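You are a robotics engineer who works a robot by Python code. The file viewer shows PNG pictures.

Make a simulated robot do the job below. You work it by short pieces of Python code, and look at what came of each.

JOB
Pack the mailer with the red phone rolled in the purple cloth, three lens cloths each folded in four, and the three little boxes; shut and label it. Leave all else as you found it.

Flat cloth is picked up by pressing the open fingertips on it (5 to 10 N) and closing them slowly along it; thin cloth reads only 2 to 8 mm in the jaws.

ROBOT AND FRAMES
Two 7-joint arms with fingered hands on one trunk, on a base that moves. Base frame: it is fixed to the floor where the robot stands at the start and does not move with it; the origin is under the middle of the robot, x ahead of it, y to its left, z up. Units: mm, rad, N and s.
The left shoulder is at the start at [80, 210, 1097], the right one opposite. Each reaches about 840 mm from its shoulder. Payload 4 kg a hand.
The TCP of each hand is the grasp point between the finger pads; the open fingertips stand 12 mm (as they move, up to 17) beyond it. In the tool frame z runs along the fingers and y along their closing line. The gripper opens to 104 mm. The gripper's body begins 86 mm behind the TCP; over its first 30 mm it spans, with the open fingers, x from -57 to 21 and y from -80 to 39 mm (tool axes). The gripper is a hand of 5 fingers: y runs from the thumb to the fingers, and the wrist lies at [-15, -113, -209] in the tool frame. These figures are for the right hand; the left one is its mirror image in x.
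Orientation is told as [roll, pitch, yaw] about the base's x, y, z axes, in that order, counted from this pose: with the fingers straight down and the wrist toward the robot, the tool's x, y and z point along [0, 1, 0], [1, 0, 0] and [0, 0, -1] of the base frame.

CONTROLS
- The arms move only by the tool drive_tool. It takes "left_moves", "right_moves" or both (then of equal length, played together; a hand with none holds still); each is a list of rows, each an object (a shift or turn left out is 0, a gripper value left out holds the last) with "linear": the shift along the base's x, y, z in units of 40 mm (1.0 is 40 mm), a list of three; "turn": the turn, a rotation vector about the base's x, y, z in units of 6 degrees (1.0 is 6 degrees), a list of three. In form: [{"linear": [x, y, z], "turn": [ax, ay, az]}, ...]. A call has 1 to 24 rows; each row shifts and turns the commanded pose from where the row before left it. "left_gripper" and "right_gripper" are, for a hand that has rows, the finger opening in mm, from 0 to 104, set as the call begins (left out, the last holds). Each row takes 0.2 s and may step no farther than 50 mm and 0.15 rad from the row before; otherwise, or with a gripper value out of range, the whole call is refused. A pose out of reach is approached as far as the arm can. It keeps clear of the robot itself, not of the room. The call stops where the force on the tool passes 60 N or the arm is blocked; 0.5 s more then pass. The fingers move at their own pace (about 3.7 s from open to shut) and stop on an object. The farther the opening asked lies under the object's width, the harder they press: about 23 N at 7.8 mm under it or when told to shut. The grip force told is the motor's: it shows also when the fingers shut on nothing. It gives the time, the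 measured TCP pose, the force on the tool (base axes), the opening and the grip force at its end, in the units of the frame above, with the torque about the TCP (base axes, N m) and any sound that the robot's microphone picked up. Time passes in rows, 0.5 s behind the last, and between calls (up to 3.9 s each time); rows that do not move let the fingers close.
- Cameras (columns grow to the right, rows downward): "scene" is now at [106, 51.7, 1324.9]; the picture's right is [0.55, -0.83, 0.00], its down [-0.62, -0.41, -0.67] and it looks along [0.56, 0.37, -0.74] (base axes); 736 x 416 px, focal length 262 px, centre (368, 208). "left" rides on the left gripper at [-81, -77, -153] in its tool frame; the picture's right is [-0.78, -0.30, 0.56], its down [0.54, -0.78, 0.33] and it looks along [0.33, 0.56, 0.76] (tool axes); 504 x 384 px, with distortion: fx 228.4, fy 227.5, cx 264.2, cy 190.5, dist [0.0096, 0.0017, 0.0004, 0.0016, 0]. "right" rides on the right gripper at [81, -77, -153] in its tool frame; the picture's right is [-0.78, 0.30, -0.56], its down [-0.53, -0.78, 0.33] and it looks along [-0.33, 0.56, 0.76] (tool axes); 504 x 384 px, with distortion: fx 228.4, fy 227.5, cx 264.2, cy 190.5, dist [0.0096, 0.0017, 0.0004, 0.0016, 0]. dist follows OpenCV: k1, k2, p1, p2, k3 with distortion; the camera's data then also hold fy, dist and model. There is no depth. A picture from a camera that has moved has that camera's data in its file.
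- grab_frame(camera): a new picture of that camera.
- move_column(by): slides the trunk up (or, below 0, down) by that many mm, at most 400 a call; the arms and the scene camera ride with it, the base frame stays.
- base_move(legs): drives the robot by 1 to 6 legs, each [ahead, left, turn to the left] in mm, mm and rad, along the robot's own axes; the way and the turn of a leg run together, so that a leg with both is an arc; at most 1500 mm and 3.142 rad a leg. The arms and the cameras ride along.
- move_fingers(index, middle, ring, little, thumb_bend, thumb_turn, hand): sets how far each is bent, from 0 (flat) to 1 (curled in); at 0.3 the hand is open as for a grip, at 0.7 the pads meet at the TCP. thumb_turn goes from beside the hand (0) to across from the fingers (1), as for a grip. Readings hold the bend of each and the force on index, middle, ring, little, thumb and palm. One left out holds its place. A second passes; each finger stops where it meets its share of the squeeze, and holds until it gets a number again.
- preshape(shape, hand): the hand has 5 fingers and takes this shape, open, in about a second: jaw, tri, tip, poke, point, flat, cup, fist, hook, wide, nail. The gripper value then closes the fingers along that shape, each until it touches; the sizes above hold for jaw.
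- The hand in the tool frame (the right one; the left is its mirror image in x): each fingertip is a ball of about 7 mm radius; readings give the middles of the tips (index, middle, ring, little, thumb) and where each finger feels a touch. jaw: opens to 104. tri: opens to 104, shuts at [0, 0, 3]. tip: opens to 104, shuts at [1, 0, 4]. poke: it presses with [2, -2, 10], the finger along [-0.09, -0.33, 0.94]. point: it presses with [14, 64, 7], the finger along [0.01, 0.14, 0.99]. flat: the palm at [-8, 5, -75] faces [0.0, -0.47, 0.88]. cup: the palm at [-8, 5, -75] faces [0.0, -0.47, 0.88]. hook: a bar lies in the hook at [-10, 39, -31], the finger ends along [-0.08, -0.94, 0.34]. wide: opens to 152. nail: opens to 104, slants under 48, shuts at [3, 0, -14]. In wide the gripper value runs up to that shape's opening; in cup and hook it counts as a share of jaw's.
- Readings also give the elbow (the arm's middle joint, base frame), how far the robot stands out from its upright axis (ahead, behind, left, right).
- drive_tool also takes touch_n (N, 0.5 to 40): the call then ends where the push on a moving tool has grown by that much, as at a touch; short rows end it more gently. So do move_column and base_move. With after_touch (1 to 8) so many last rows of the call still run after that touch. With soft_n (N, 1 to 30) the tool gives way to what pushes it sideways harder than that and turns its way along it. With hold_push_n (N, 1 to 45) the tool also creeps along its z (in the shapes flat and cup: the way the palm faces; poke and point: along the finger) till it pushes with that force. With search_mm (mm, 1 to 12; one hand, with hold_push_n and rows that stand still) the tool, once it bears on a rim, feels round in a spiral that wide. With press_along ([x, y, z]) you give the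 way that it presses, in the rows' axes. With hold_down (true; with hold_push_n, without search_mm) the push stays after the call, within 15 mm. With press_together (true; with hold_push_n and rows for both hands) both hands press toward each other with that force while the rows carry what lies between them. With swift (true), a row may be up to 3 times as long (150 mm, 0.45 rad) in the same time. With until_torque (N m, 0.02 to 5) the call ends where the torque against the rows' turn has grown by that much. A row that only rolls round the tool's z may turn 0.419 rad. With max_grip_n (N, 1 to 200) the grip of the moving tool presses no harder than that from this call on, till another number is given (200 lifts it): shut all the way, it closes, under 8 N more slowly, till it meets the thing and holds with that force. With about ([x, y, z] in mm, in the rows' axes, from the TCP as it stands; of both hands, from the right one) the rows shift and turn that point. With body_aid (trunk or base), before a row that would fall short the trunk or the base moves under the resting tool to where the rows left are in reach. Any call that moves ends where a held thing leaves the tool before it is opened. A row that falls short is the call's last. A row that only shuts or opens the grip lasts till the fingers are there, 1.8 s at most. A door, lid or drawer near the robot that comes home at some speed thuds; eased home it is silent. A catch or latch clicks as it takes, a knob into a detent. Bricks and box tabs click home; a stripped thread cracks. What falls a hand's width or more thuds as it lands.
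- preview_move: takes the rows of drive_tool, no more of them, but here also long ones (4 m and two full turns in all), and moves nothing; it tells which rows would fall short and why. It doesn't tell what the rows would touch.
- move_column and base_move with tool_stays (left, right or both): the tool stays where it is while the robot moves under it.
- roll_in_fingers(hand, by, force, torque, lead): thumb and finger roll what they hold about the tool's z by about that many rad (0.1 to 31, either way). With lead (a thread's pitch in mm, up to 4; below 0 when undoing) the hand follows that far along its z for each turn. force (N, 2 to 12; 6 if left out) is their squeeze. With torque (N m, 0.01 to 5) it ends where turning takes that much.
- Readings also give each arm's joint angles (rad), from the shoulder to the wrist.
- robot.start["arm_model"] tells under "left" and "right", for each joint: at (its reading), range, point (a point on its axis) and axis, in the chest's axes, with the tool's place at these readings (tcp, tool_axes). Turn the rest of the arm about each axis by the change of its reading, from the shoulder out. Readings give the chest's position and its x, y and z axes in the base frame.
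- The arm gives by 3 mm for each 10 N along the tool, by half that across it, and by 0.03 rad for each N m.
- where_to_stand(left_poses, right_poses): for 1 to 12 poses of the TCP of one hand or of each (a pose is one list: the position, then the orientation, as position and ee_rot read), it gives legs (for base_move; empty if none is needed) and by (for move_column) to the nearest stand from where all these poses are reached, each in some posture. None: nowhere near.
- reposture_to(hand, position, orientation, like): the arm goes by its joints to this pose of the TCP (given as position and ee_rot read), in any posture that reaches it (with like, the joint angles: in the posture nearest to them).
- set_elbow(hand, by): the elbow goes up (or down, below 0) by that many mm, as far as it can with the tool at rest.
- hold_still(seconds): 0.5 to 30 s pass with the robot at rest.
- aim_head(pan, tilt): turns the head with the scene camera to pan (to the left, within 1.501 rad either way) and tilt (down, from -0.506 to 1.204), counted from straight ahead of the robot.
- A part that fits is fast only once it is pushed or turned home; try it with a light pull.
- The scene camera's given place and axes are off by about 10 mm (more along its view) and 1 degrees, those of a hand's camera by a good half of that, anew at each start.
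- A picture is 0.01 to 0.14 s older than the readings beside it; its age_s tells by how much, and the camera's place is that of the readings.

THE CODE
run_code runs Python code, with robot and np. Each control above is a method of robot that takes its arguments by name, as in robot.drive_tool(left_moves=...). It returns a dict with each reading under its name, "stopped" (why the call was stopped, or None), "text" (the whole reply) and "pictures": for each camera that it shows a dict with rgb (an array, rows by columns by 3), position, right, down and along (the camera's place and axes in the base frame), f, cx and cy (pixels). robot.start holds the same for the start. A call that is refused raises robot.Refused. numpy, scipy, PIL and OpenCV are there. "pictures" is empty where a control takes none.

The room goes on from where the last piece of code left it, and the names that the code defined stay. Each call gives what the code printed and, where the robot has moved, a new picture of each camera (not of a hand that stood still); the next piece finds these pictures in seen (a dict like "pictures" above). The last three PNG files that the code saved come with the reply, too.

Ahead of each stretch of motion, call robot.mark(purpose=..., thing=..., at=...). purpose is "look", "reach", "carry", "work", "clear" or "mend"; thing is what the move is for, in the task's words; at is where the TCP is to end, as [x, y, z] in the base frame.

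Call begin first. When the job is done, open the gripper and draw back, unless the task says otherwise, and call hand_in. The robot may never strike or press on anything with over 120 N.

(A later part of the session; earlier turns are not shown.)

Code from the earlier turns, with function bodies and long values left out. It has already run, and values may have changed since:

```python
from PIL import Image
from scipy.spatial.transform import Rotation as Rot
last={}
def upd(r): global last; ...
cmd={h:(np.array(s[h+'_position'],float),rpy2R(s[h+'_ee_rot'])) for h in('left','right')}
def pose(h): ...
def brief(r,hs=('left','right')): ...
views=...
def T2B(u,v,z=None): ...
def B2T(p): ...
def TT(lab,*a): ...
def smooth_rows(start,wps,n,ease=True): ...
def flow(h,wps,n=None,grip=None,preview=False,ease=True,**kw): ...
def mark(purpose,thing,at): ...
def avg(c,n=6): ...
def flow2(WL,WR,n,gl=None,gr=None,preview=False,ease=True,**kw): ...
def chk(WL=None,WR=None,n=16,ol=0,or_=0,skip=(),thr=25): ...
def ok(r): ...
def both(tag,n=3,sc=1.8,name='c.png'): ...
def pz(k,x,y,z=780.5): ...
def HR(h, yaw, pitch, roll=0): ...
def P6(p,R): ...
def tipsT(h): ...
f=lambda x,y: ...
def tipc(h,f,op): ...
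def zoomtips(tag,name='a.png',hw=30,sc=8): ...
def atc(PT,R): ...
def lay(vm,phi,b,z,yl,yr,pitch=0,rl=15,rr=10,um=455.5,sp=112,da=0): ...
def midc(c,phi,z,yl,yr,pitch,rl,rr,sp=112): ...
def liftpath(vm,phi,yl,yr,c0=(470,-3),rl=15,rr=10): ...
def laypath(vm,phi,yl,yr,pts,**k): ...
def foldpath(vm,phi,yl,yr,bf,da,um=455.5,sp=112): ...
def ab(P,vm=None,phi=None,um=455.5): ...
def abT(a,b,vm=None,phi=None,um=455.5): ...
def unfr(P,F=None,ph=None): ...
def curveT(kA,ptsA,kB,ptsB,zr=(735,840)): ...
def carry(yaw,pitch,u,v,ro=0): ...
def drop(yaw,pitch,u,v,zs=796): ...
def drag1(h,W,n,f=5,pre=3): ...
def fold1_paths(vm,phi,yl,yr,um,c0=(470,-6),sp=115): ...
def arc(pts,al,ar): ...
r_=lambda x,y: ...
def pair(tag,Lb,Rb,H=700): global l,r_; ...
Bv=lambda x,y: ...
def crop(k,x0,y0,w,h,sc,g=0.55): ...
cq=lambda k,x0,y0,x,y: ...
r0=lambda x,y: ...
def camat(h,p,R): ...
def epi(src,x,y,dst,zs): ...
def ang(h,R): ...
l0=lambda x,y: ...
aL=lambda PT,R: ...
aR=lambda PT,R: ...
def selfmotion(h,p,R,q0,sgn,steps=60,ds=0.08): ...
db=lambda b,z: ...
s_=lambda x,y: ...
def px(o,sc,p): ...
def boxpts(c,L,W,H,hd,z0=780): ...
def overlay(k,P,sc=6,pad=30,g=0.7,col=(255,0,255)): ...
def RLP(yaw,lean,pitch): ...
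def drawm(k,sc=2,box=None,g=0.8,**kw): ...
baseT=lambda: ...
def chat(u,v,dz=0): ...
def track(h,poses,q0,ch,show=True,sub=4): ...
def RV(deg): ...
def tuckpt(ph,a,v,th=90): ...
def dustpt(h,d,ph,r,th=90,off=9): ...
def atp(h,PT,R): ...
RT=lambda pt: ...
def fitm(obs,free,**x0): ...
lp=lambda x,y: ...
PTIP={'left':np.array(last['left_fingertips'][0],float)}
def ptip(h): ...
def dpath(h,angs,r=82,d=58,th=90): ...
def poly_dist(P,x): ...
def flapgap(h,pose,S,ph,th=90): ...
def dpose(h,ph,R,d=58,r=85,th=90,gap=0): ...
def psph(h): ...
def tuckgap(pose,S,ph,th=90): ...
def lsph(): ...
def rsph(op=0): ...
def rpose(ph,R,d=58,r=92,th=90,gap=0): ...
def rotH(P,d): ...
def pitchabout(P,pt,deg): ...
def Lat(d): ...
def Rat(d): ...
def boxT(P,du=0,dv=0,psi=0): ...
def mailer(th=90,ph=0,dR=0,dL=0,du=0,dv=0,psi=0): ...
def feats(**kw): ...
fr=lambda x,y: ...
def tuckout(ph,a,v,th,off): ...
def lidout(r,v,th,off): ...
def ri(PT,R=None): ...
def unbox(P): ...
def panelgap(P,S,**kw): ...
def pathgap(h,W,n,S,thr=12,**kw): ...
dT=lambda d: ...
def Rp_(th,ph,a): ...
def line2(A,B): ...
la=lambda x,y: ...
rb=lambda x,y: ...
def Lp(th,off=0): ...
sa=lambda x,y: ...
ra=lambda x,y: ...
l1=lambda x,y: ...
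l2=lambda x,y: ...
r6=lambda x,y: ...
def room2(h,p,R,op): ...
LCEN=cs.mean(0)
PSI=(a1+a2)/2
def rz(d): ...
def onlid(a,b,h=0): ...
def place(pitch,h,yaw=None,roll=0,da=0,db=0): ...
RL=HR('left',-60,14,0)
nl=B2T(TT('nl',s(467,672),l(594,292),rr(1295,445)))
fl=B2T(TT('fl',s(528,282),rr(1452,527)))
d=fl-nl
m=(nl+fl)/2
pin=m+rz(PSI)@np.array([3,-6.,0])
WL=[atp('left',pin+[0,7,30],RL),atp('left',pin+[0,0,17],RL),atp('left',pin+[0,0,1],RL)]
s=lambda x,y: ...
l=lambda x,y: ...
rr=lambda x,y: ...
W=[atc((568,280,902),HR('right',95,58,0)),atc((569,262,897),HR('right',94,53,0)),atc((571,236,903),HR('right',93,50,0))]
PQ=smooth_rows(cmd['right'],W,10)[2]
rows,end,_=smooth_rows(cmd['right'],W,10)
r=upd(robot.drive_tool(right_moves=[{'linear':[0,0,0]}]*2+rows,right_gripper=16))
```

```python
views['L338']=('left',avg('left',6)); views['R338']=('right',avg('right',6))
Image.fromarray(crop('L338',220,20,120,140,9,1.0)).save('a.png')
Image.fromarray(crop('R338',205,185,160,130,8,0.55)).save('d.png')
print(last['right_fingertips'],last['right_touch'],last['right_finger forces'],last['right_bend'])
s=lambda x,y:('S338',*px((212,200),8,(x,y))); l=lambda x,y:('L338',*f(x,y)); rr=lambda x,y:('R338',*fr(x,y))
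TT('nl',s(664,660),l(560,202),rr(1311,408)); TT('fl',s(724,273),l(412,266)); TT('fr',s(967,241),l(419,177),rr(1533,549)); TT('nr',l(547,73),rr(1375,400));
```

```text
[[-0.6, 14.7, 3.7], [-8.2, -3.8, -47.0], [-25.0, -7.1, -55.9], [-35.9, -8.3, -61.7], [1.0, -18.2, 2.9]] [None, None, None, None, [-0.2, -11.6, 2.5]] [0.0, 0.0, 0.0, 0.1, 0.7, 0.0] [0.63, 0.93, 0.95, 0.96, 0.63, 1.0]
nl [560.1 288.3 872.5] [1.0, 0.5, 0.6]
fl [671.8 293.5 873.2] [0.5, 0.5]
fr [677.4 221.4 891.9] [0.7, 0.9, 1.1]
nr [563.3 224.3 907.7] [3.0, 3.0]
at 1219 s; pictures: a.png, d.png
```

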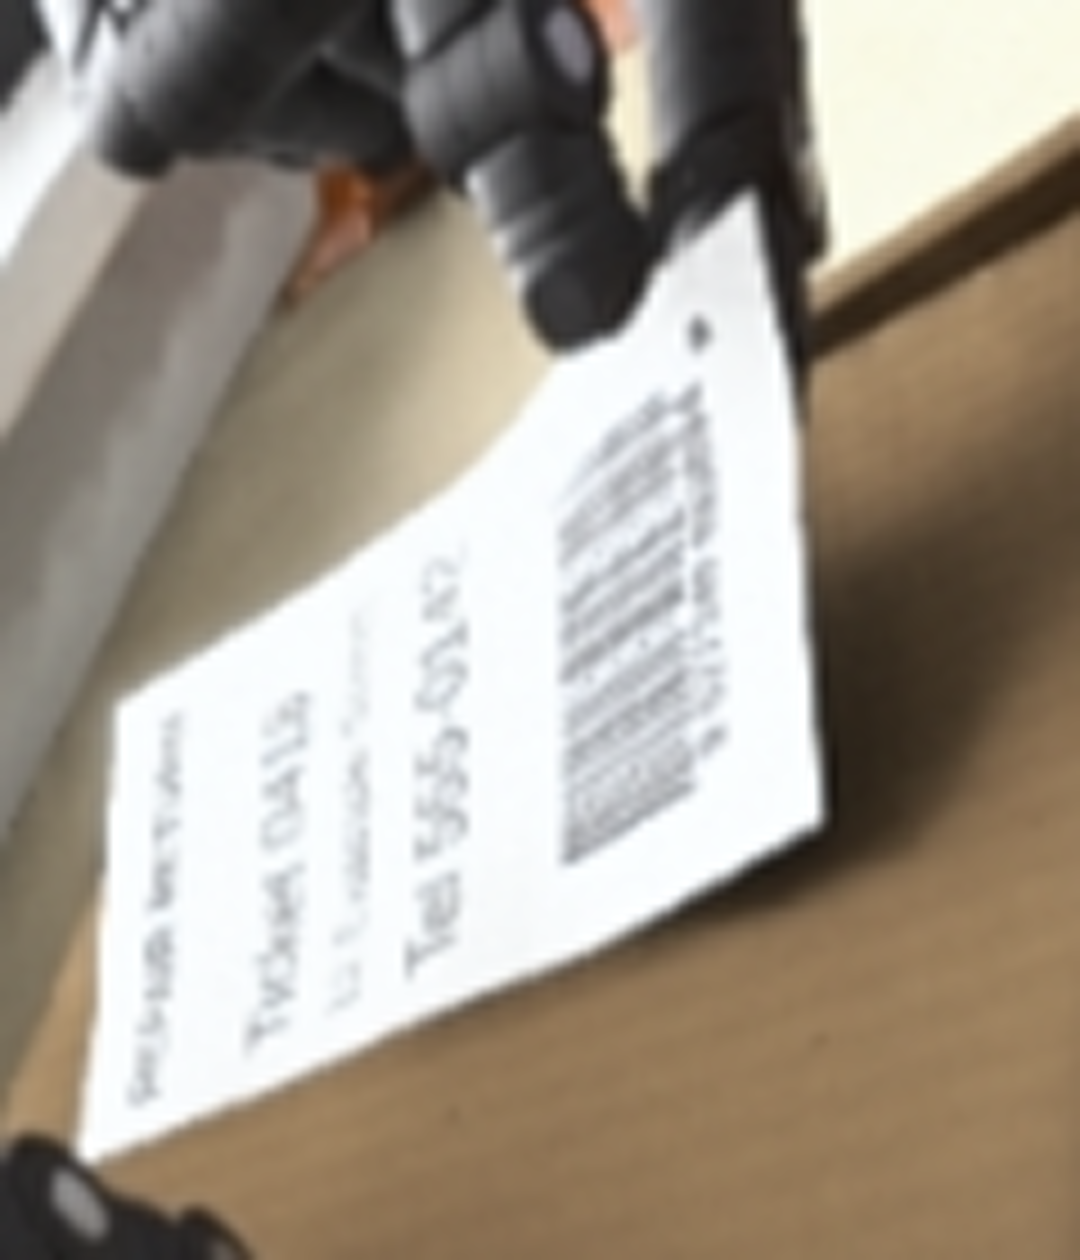

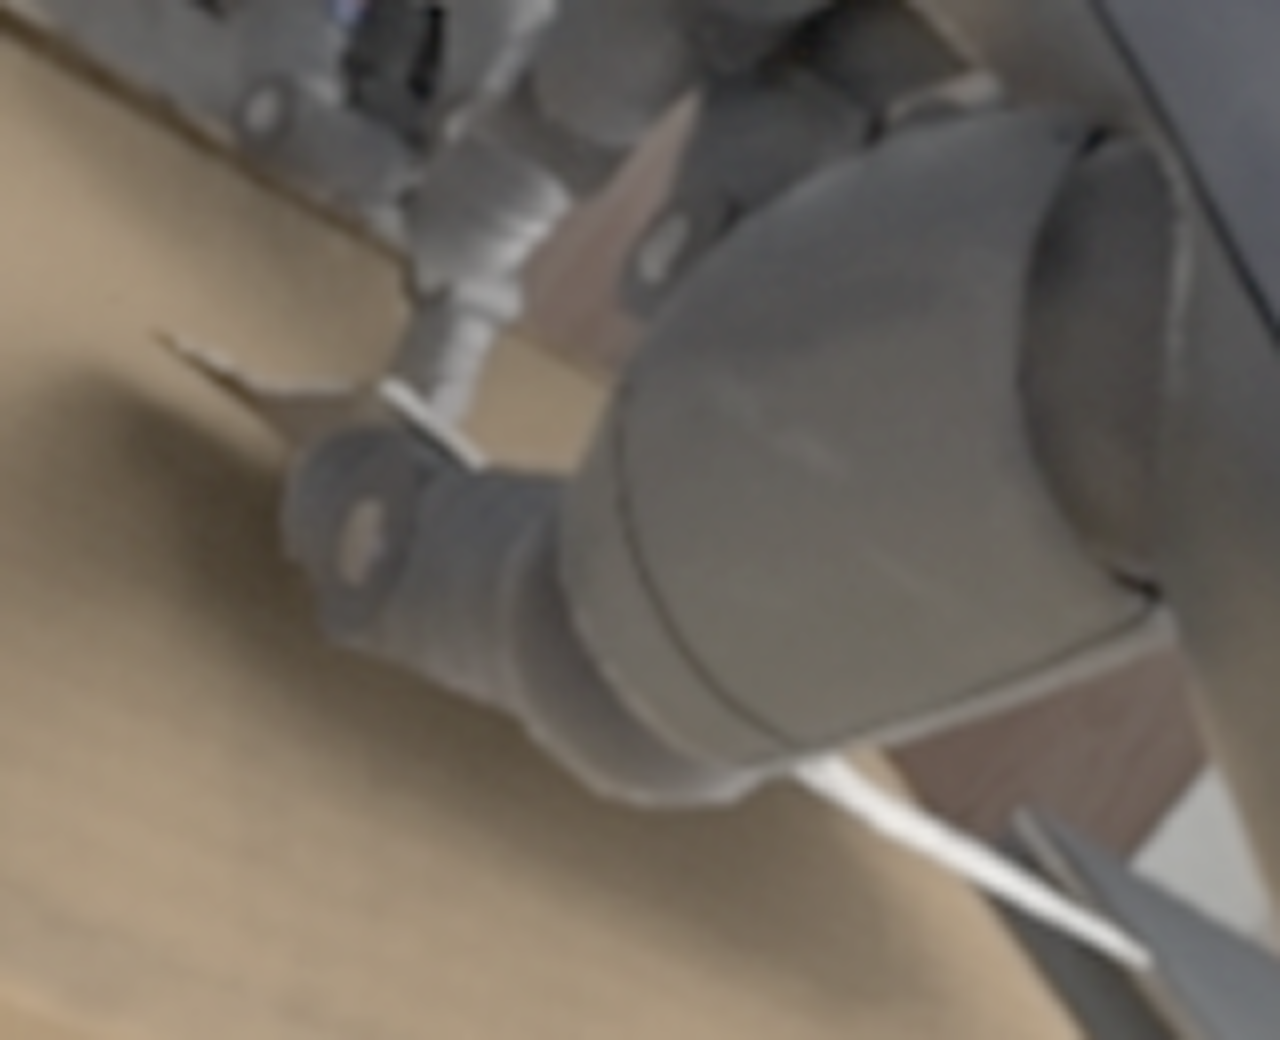

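```python
p,R=cmd['right']
sh=onlid(0,38)-np.array([616,290.9,868.6]); print(sh)
WR=[(p+dT(sh*0.3+[0,0,1.5]),R),(p+dT(sh+[0,0,-2]),R)]
pin=onlid(-28.5,12.7)
WL=[atp('left',(613,341,896),RL),atp('left',pin+[0,2,28],RL)]
chk(WL,WR,8,0,16)
mark('mend','label',WR[-1][0])
r=flow2(WL,WR,8)
both(339)
Image.fromarray(crop('S339',212,200,156,120,8,0.7)).save('b.png')
```

```text
[-4.4 51.2  0. ]
hand-hand min (34, 7, 8) row 8 | tcp dist [175, 161, 144, 116, 95]
   left {'mailer': ((-10, 5), 0)}
   right {'mailer': ((11, 4), 7)}
t 1220.8 stopped: None
left pos [521.4, 437.8, 882.3] rot [0.002, -0.244, -0.939] F [0.7, -0.5, -0.3] T [-0.06, 0.01, -0.22] open 0.0 grip 0.1 ff [0.1, 0.1, 0.0, 0.0, 0.1, 0.0] elb [176.0, 447.0, 983.0]
right pos [532.4, 344.7, 902.9] rot [0.003, -0.873, 1.733] F [-1.9, -1.6, 1.8] T [-0.5, 0.04, -0.22] open 17.4 grip 0.1 ff [0.0, 0.0, 0.0, 0.0, 0.7, 0.0] elb [363.0, -85.0, 924.0]
  > left joints allow a turn about the tool's z of: [2.443, -1.396]
  > right joints allow a turn about the tool's z of: [0.698, -4.363]
   left T: [566.3 377.9 882.3] q [-0.651, -0.632, 1.248, 2.042, 1.487, -1.59, -1.333]
   right T: [567.  284.2 902.9] q [-1.037, -0.084, 0.414, 1.67, -1.614, 1.004, 1.634]
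at 1221 s; pictures: scene, right, left, c.png, b.png
```

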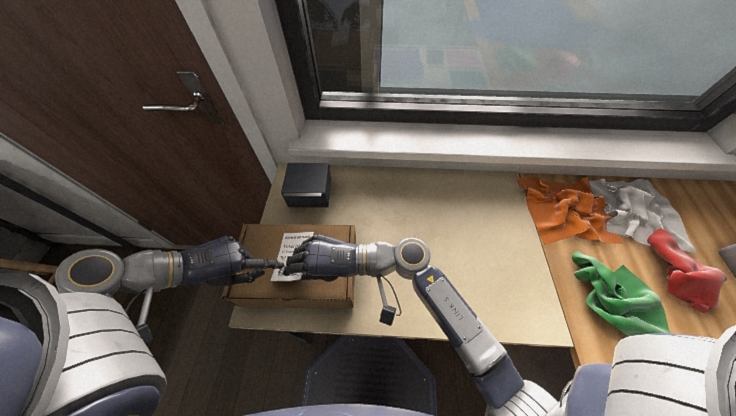

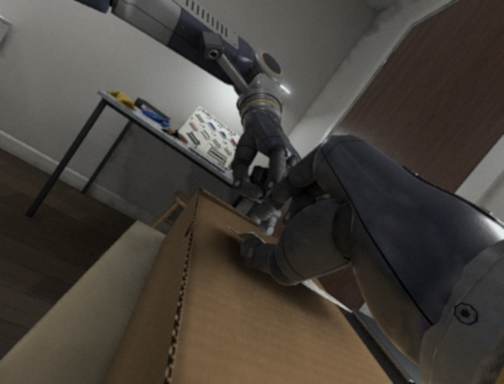

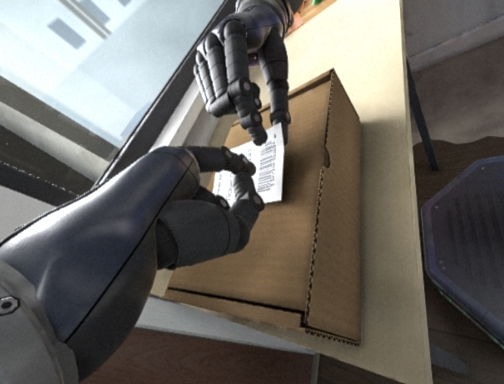

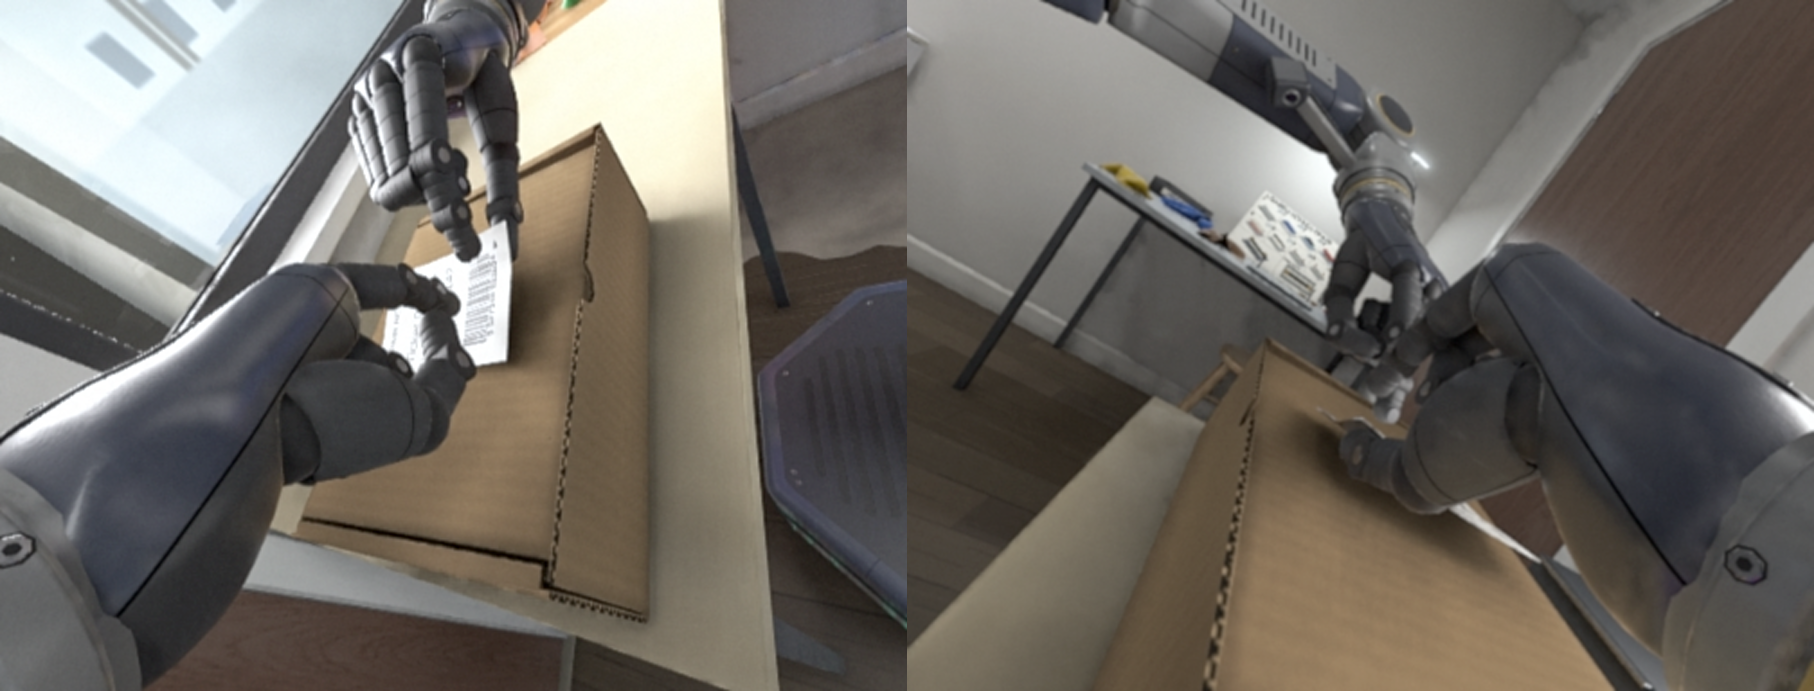

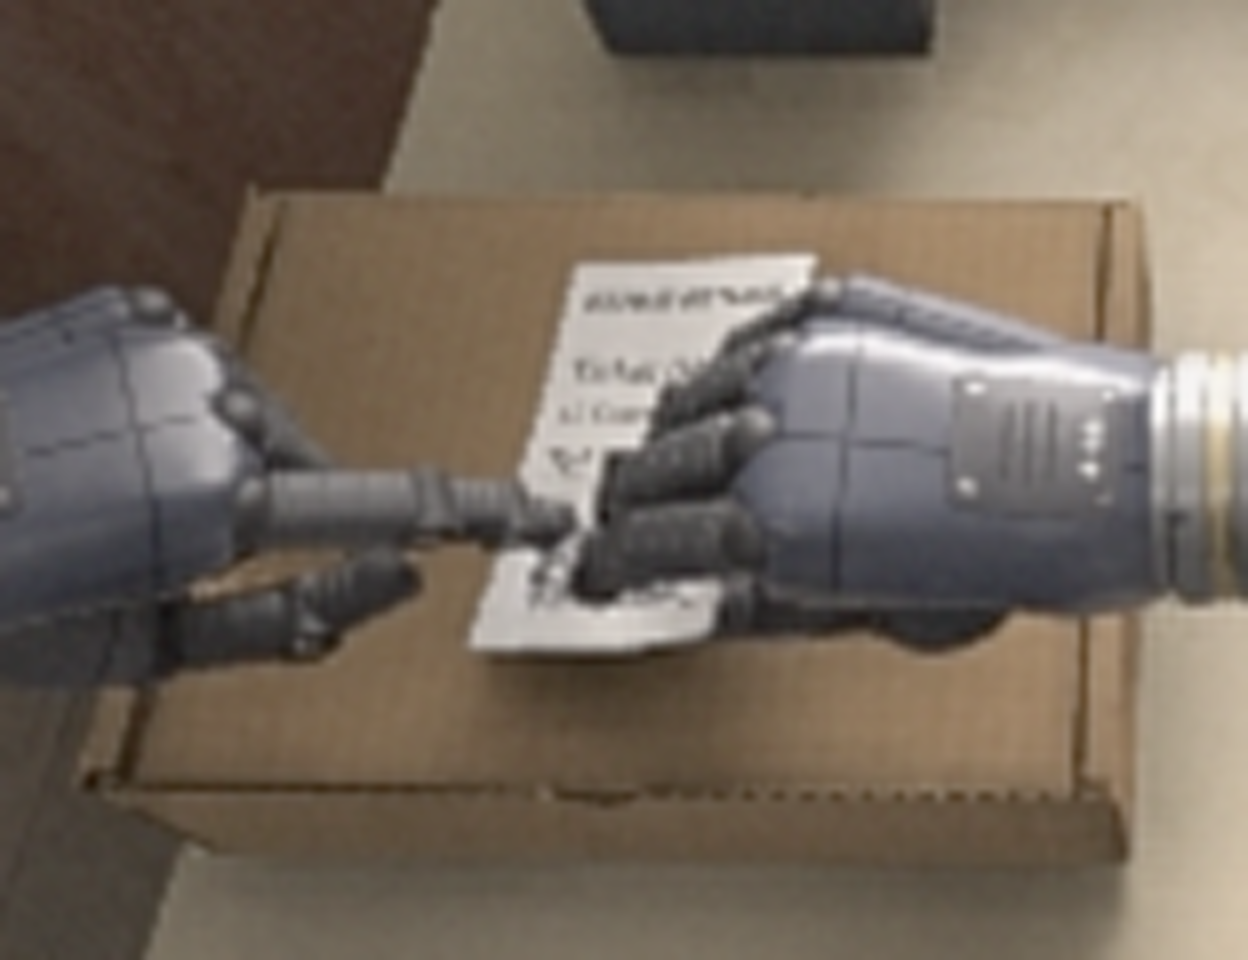

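```python
s=lambda x,y:('S339',*px((212,200),8,(x,y))); l=lambda x,y:('L339',*f(x,y)); rr=lambda x,y:('R339',*fr(x,y))
nl=B2T(TT('nl',s(472,647),l(507,361),rr(1316,410))); frr=B2T(TT('fr',s(818,255),rr(1540,565)))
for z in(870,874,878): print(z,pz('S339',*px((212,200),8,(576,264)),z))
Image.fromarray(crop('L339',260,60,120,290,4,0.8)).save('a.png')
Image.fromarray(crop('R339',160,180,220,160,6,0.55)).save('d.png')
```

```text
nl [560.5 340.5 871.3] [0.5, 0.9, 0.4]
fr [672.8 263.9 887.2] [0.3, 0.3]
870 [674.3 339.2 870. ]
874 [672.4 337.7 874. ]
878 [670.5 336.1 878. ]
at 1221 s; pictures: a.png, d.png
```

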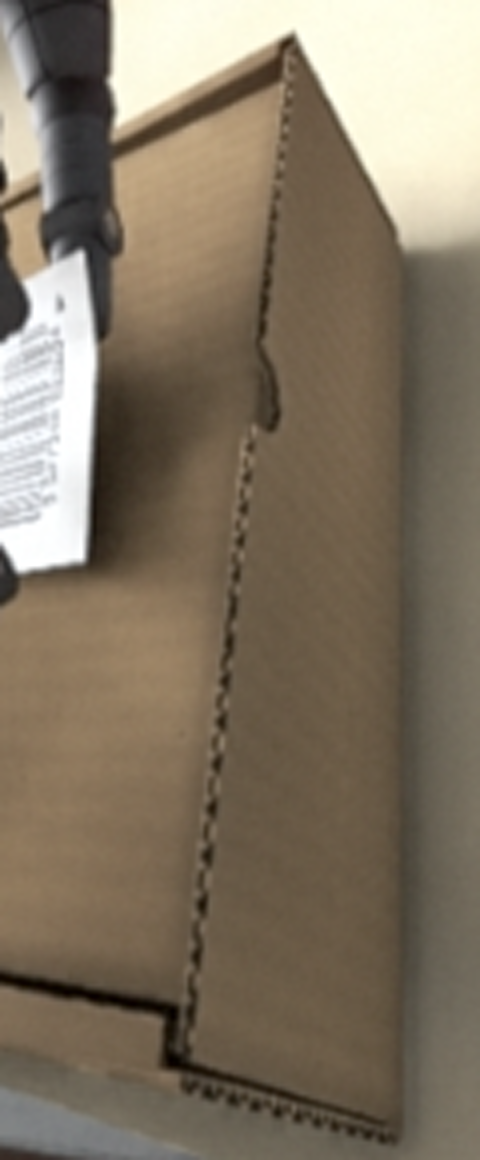

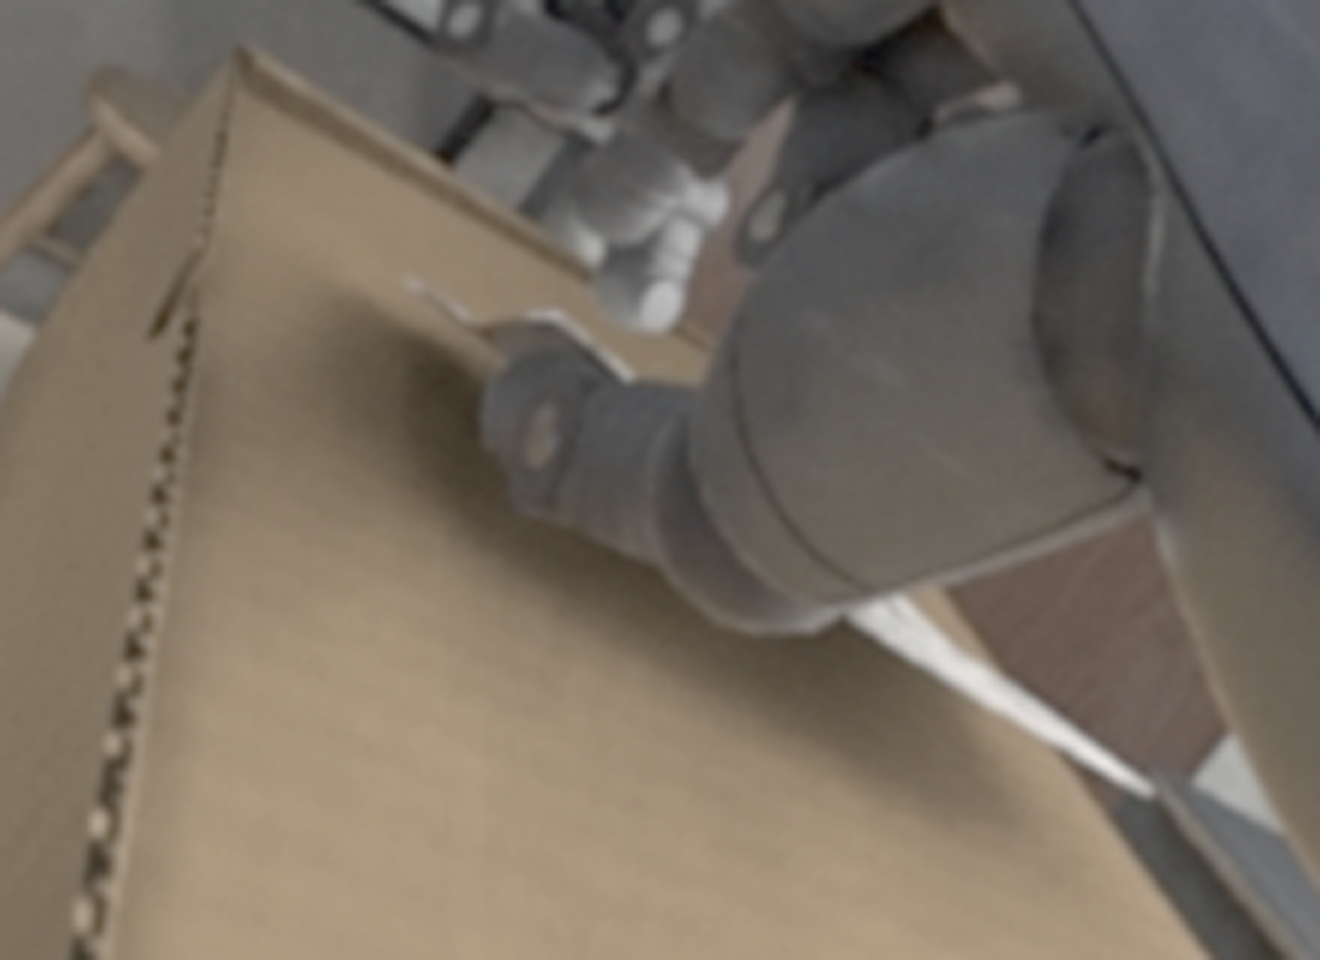

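```python
p,R=cmd['right']
fl=np.array([673,338,872.]); Q=rz(4.0)
pT=B2T(p); pn=fl+Q@(pT-fl)+np.array([-6,2,-5.]); Rn=Rot.from_rotvec([0,0,np.radians(4)]).as_matrix()@R
nl2=fl+Q@(nl-fl)+np.array([-6,2,-5.]); print(nl2,pn)
pin=nl2+rz(PSI)@np.array([28.5,-24,0]); pin[2]=0; print(pin)
mid=(T2B(*(pT*0.3+pn*0.7+[0,0,3])),Rot.from_rotvec([0,0,np.radians(3)]).as_matrix()@R)
WR=[mid,(T2B(*pn),Rn)]
WL=[atp('left',pin+[0,1,892],RL),atp('left',pin+[0,0,884],RL)]
print(room2('right',*WR[-1],16)['mailer']); chk(WL,WR,4,0,16)
mark('work','label',atp('left',pin+[0,0,866],RL)[0])
ok(flow2(WL,WR,4))
r=flow('left',[atp('left',pin+[0,0,866],RL)],6); print(r['left_fingertips'][0],tipsT('left')[0],r['left_touch'],r['right_finger forces'])
both(340)
Image.fromarray(crop('S340',212,200,156,120,8,0.7)).save('b.png')
```

```text
[554.6 334.6 866.3] [564.8 279.  898.5]
[584.3 312.1   0. ]
(5, 8)
hand-hand min (29, 7, 1) row 3 | tcp dist [95, 94, 97]
   left {'mailer': ((-8, 4), 2)}
   right {'mailer': ((6, 4), 4)}
t 1221.8 stopped: None
left pos [522.4, 432.2, 869.3] rot [0.002, -0.246, -0.939] F [0.6, -0.2, 1.4] T [0.3, -0.09, -0.3] open 0.0 grip 0.0 ff [0.1, 0.0, 0.1, 0.0, 0.1, 0.0] elb [174.0, 441.0, 983.0]
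right pos [531.3, 339.1, 898.4] rot [0.007, -0.873, 1.801] F [-0.2, -0.9, 2.5] T [-0.65, 0.03, 0.06] open 17.2 grip 0.1 ff [0.1, 0.1, 0.0, 0.0, 0.8, 0.0] elb [367.0, -73.0, 922.0]
  > left joints allow a turn about the tool's z of: [2.443, -1.222]
  > right joints allow a turn about the tool's z of: [0.698, -4.189]
   left T: [566.7 372.3 869.3] q [-0.616, -0.627, 1.178, 2.025, 1.459, -1.559, -1.363]
   right T: [565.3 278.8 898.4] q [-1.014, -0.044, 0.445, 1.625, -1.616, 1.129, 1.614]
t 1223.5 stopped: None
left pos [522.4, 431.9, 854.0] rot [0.002, -0.258, -0.939] F [-0.7, 2.1, 5.9] T [-0.56, -0.37, -0.04] open 0.0 grip 0.2 ff [5.9, 0.0, 0.0, 0.0, 0.1, 0.0] elb [173.0, 437.0, 982.0]
  > left joints allow a turn about the tool's z of: [2.793, -1.222]
   T: [566.6 372.  854. ] q [-0.588, -0.623, 1.131, 1.979, 1.454, -1.531, -1.419]
[-13.6, 66.7, -1.1] [586.9 309.5 872.1] [[-16.4, 66.9, 3.9], None, None, None, None] [0.1, 0.0, 0.1, 0.0, 0.9, 0.1]
at 1223 s; pictures: scene, right, left, c.png, b.png
```

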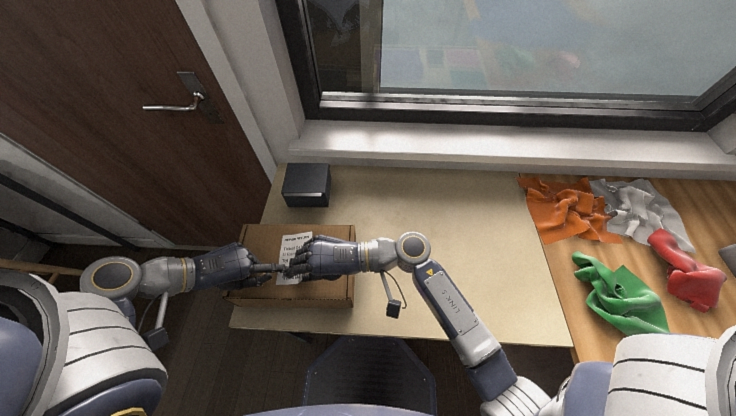

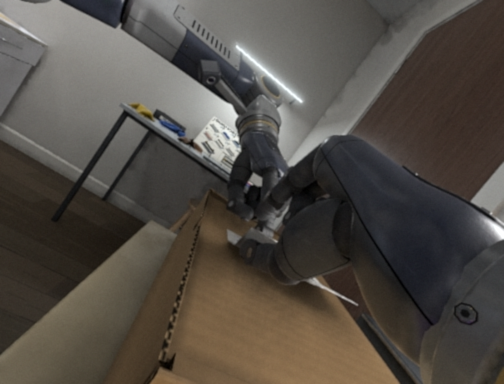

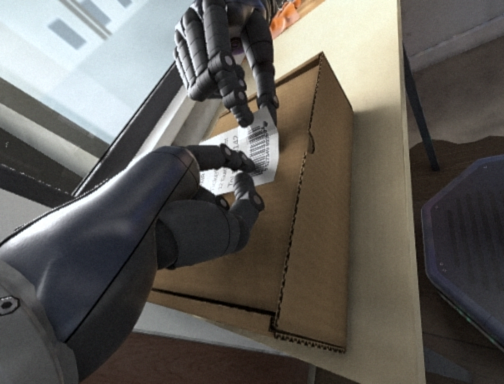

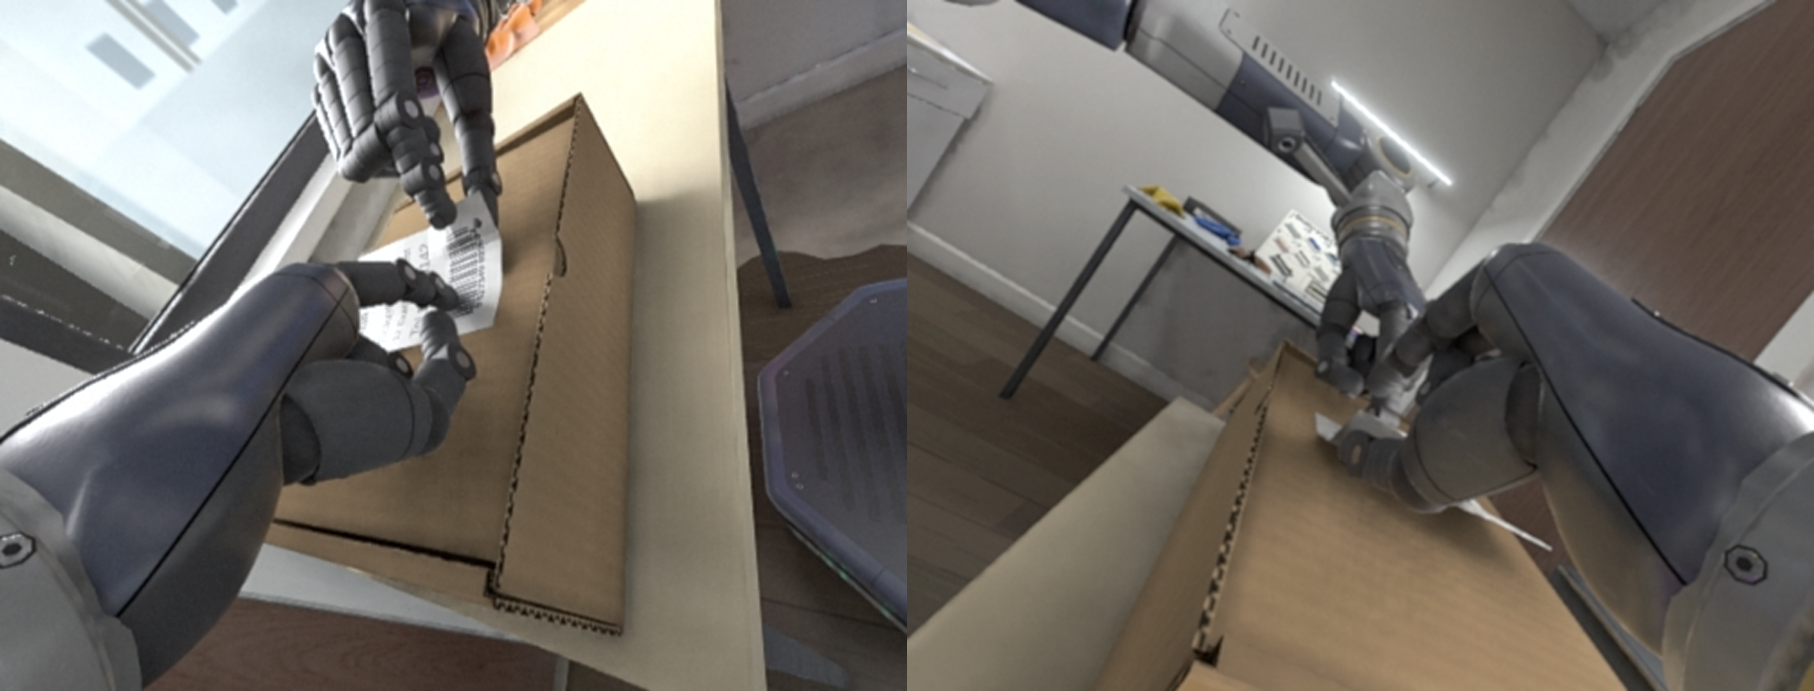

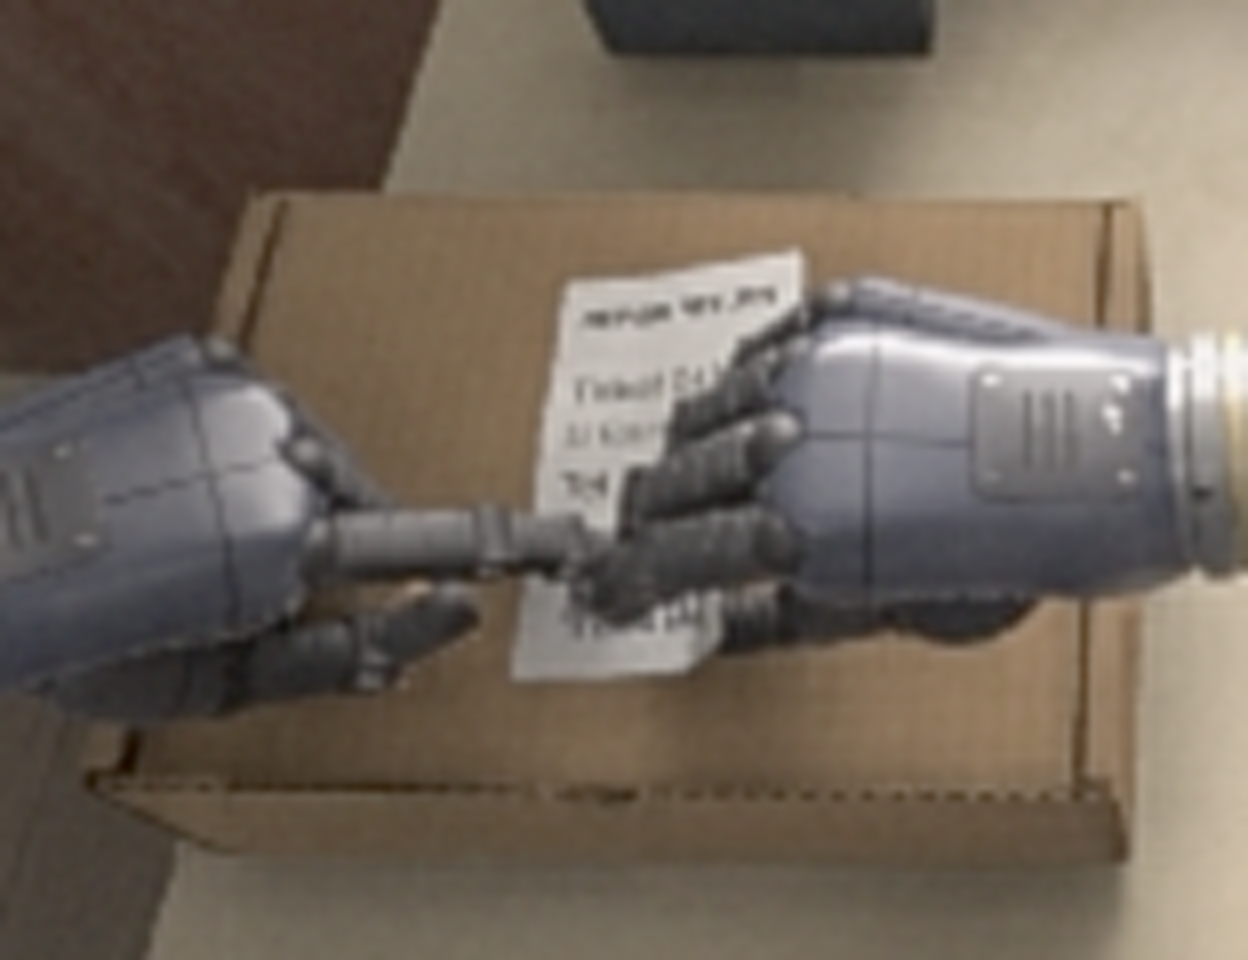

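```python
p,R=cmd['right']
W=[(p+dT(np.array([-8,-24,-2.])),R)]
print(room2('right',*W[-1],16)['mailer'])
mark('clear','label',W[-1][0])
r=flow('right',W,8); print(tipsT('right'),tipsT('left')[0],r['left_finger forces'],r['left_contact_force'])
both(341)
Image.fromarray(crop('S341',212,200,156,120,8,0.7)).save('b.png')
```

```text
(3, 8)
t 1226.0 stopped: None
right pos [525.2, 315.3, 895.8] rot [0.005, -0.871, 1.803] F [-1.3, -2.3, 2.9] T [-0.69, 0.01, -0.21] open 16.3 grip 0.0 ff [0.1, 0.0, 0.0, 0.0, 0.1, 0.0] elb [357.0, -92.0, 925.0]
  > right joints allow a turn about the tool's z of: [0.698, -4.014]
   T: [556.6 255.8 895.8] q [-0.995, -0.115, 0.452, 1.669, -1.576, 1.154, 1.592]
(array([555.7, 268. , 904.7]), array([558.2, 247.5, 881.6])) [585.2 310.9 870.8] [8.4, 0.0, 0.0, 0.0, 0.1, 0.0] [-0.2, 0.0, 9.6]
at 1226 s; pictures: scene, right, c.png, b.png
```

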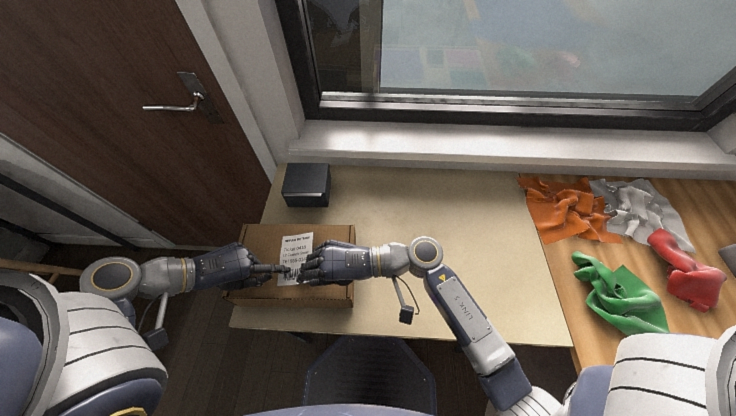

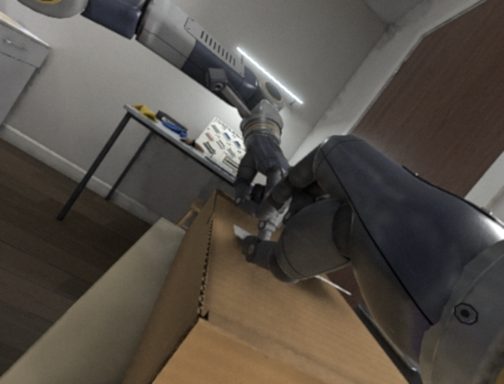

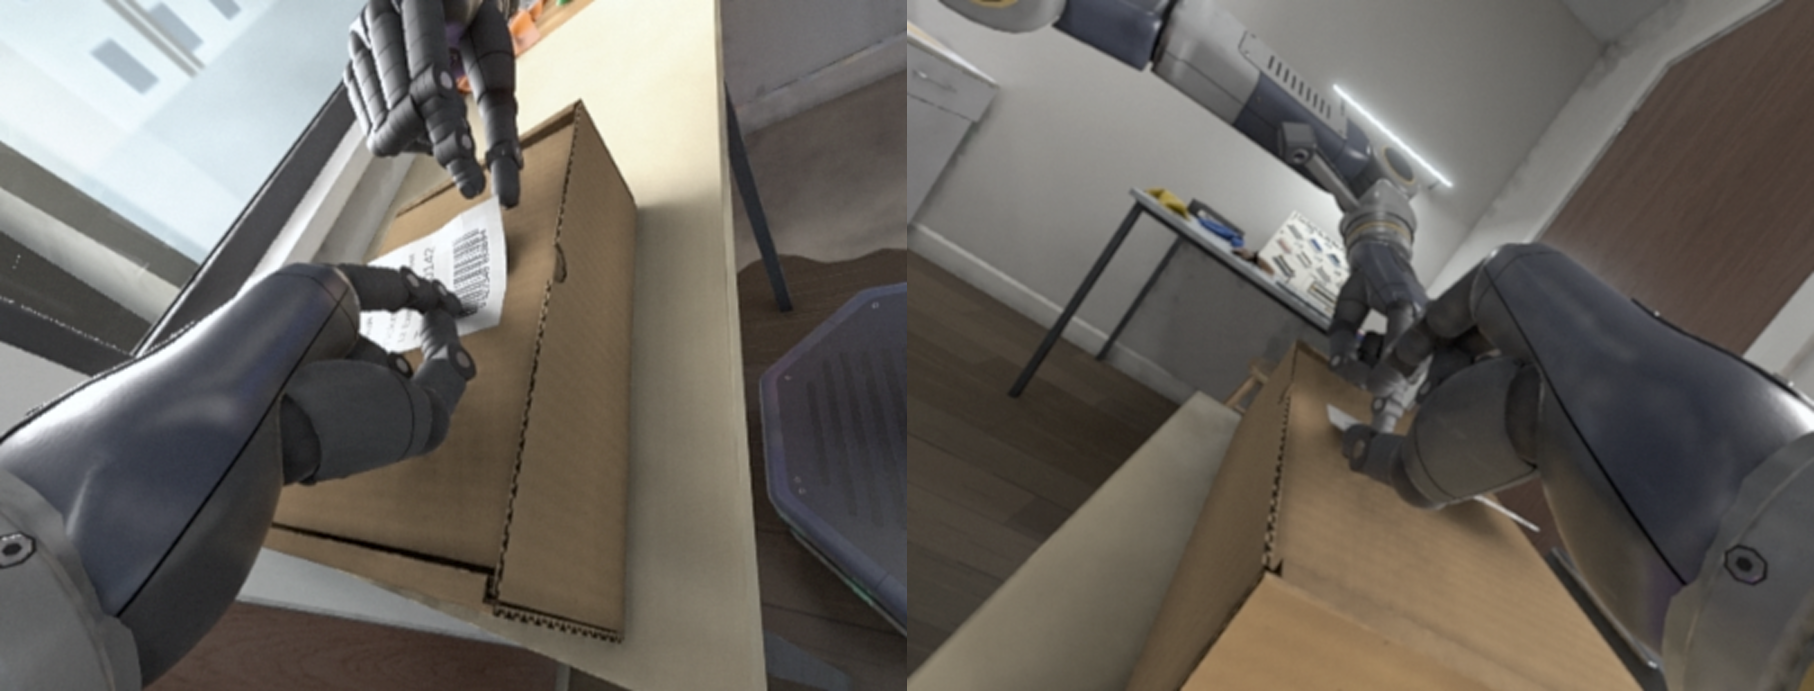

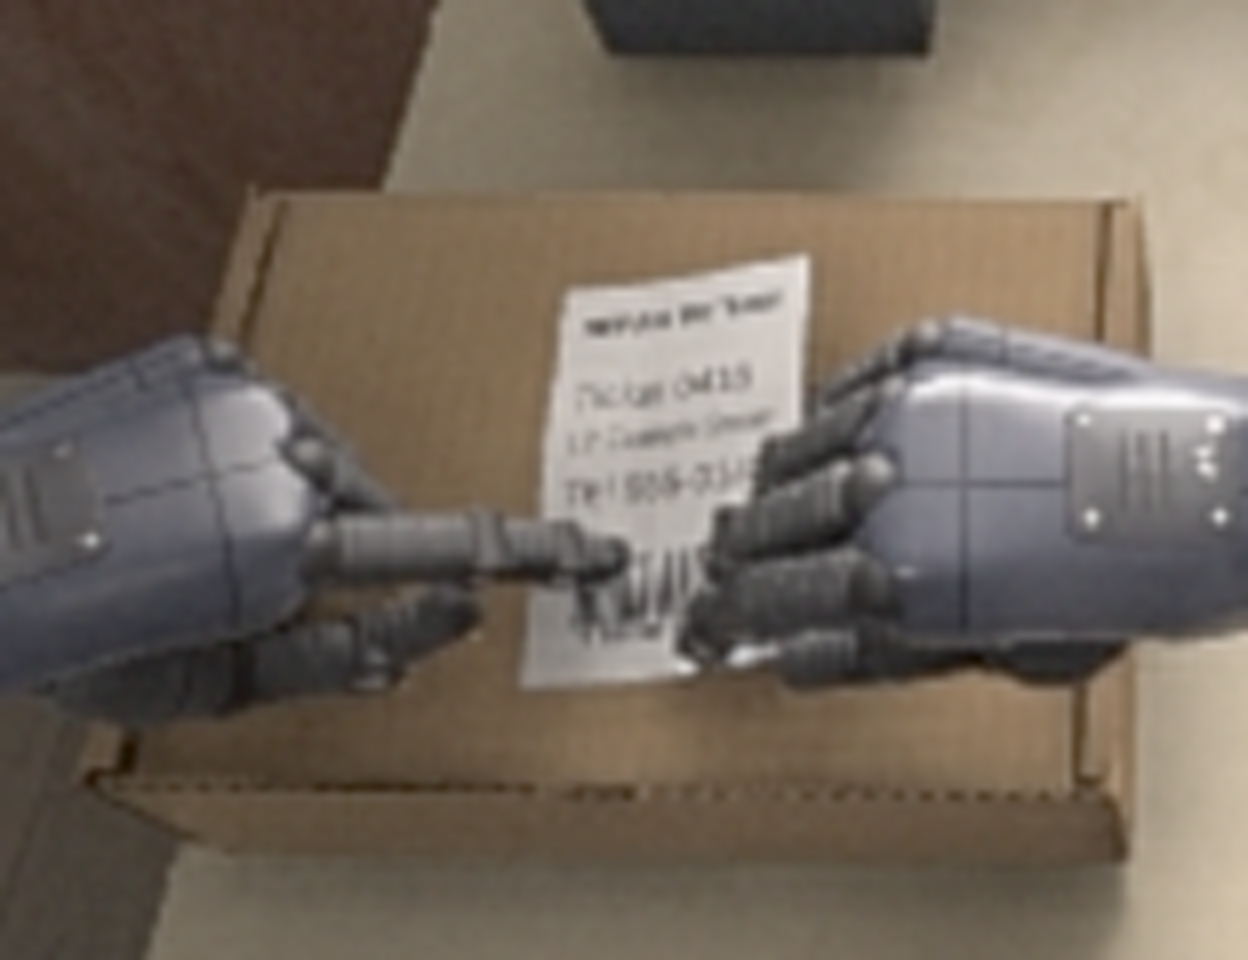

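```python
s=lambda x,y:('S341',*px((212,200),8,(x,y))); l=lambda x,y:('L341',*f(x,y)); rr=lambda x,y:('R341',*fr(x,y))
nl=B2T(TT('nl',s(522,687),l(499,324),rr(1327,404))); frr=B2T(TT('fr',s(810,254),rr(1538,529))); nr=B2T(TT('nr',s(782,648),l(497,197)))
for z in(866,870): print(z,pz('S341',*px((212,200),8,(566,290)),z))
Image.fromarray(crop('L341',180,90,130,120,9,0.9)).save('a.png')
Image.fromarray(crop('R341',200,190,180,130,7,0.55)).save('d.png')
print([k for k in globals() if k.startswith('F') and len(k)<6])
```

```text
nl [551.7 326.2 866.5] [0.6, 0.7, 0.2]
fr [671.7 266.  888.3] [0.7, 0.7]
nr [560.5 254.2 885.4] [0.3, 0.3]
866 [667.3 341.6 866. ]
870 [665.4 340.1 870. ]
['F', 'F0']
at 1226 s; pictures: a.png, d.png
```

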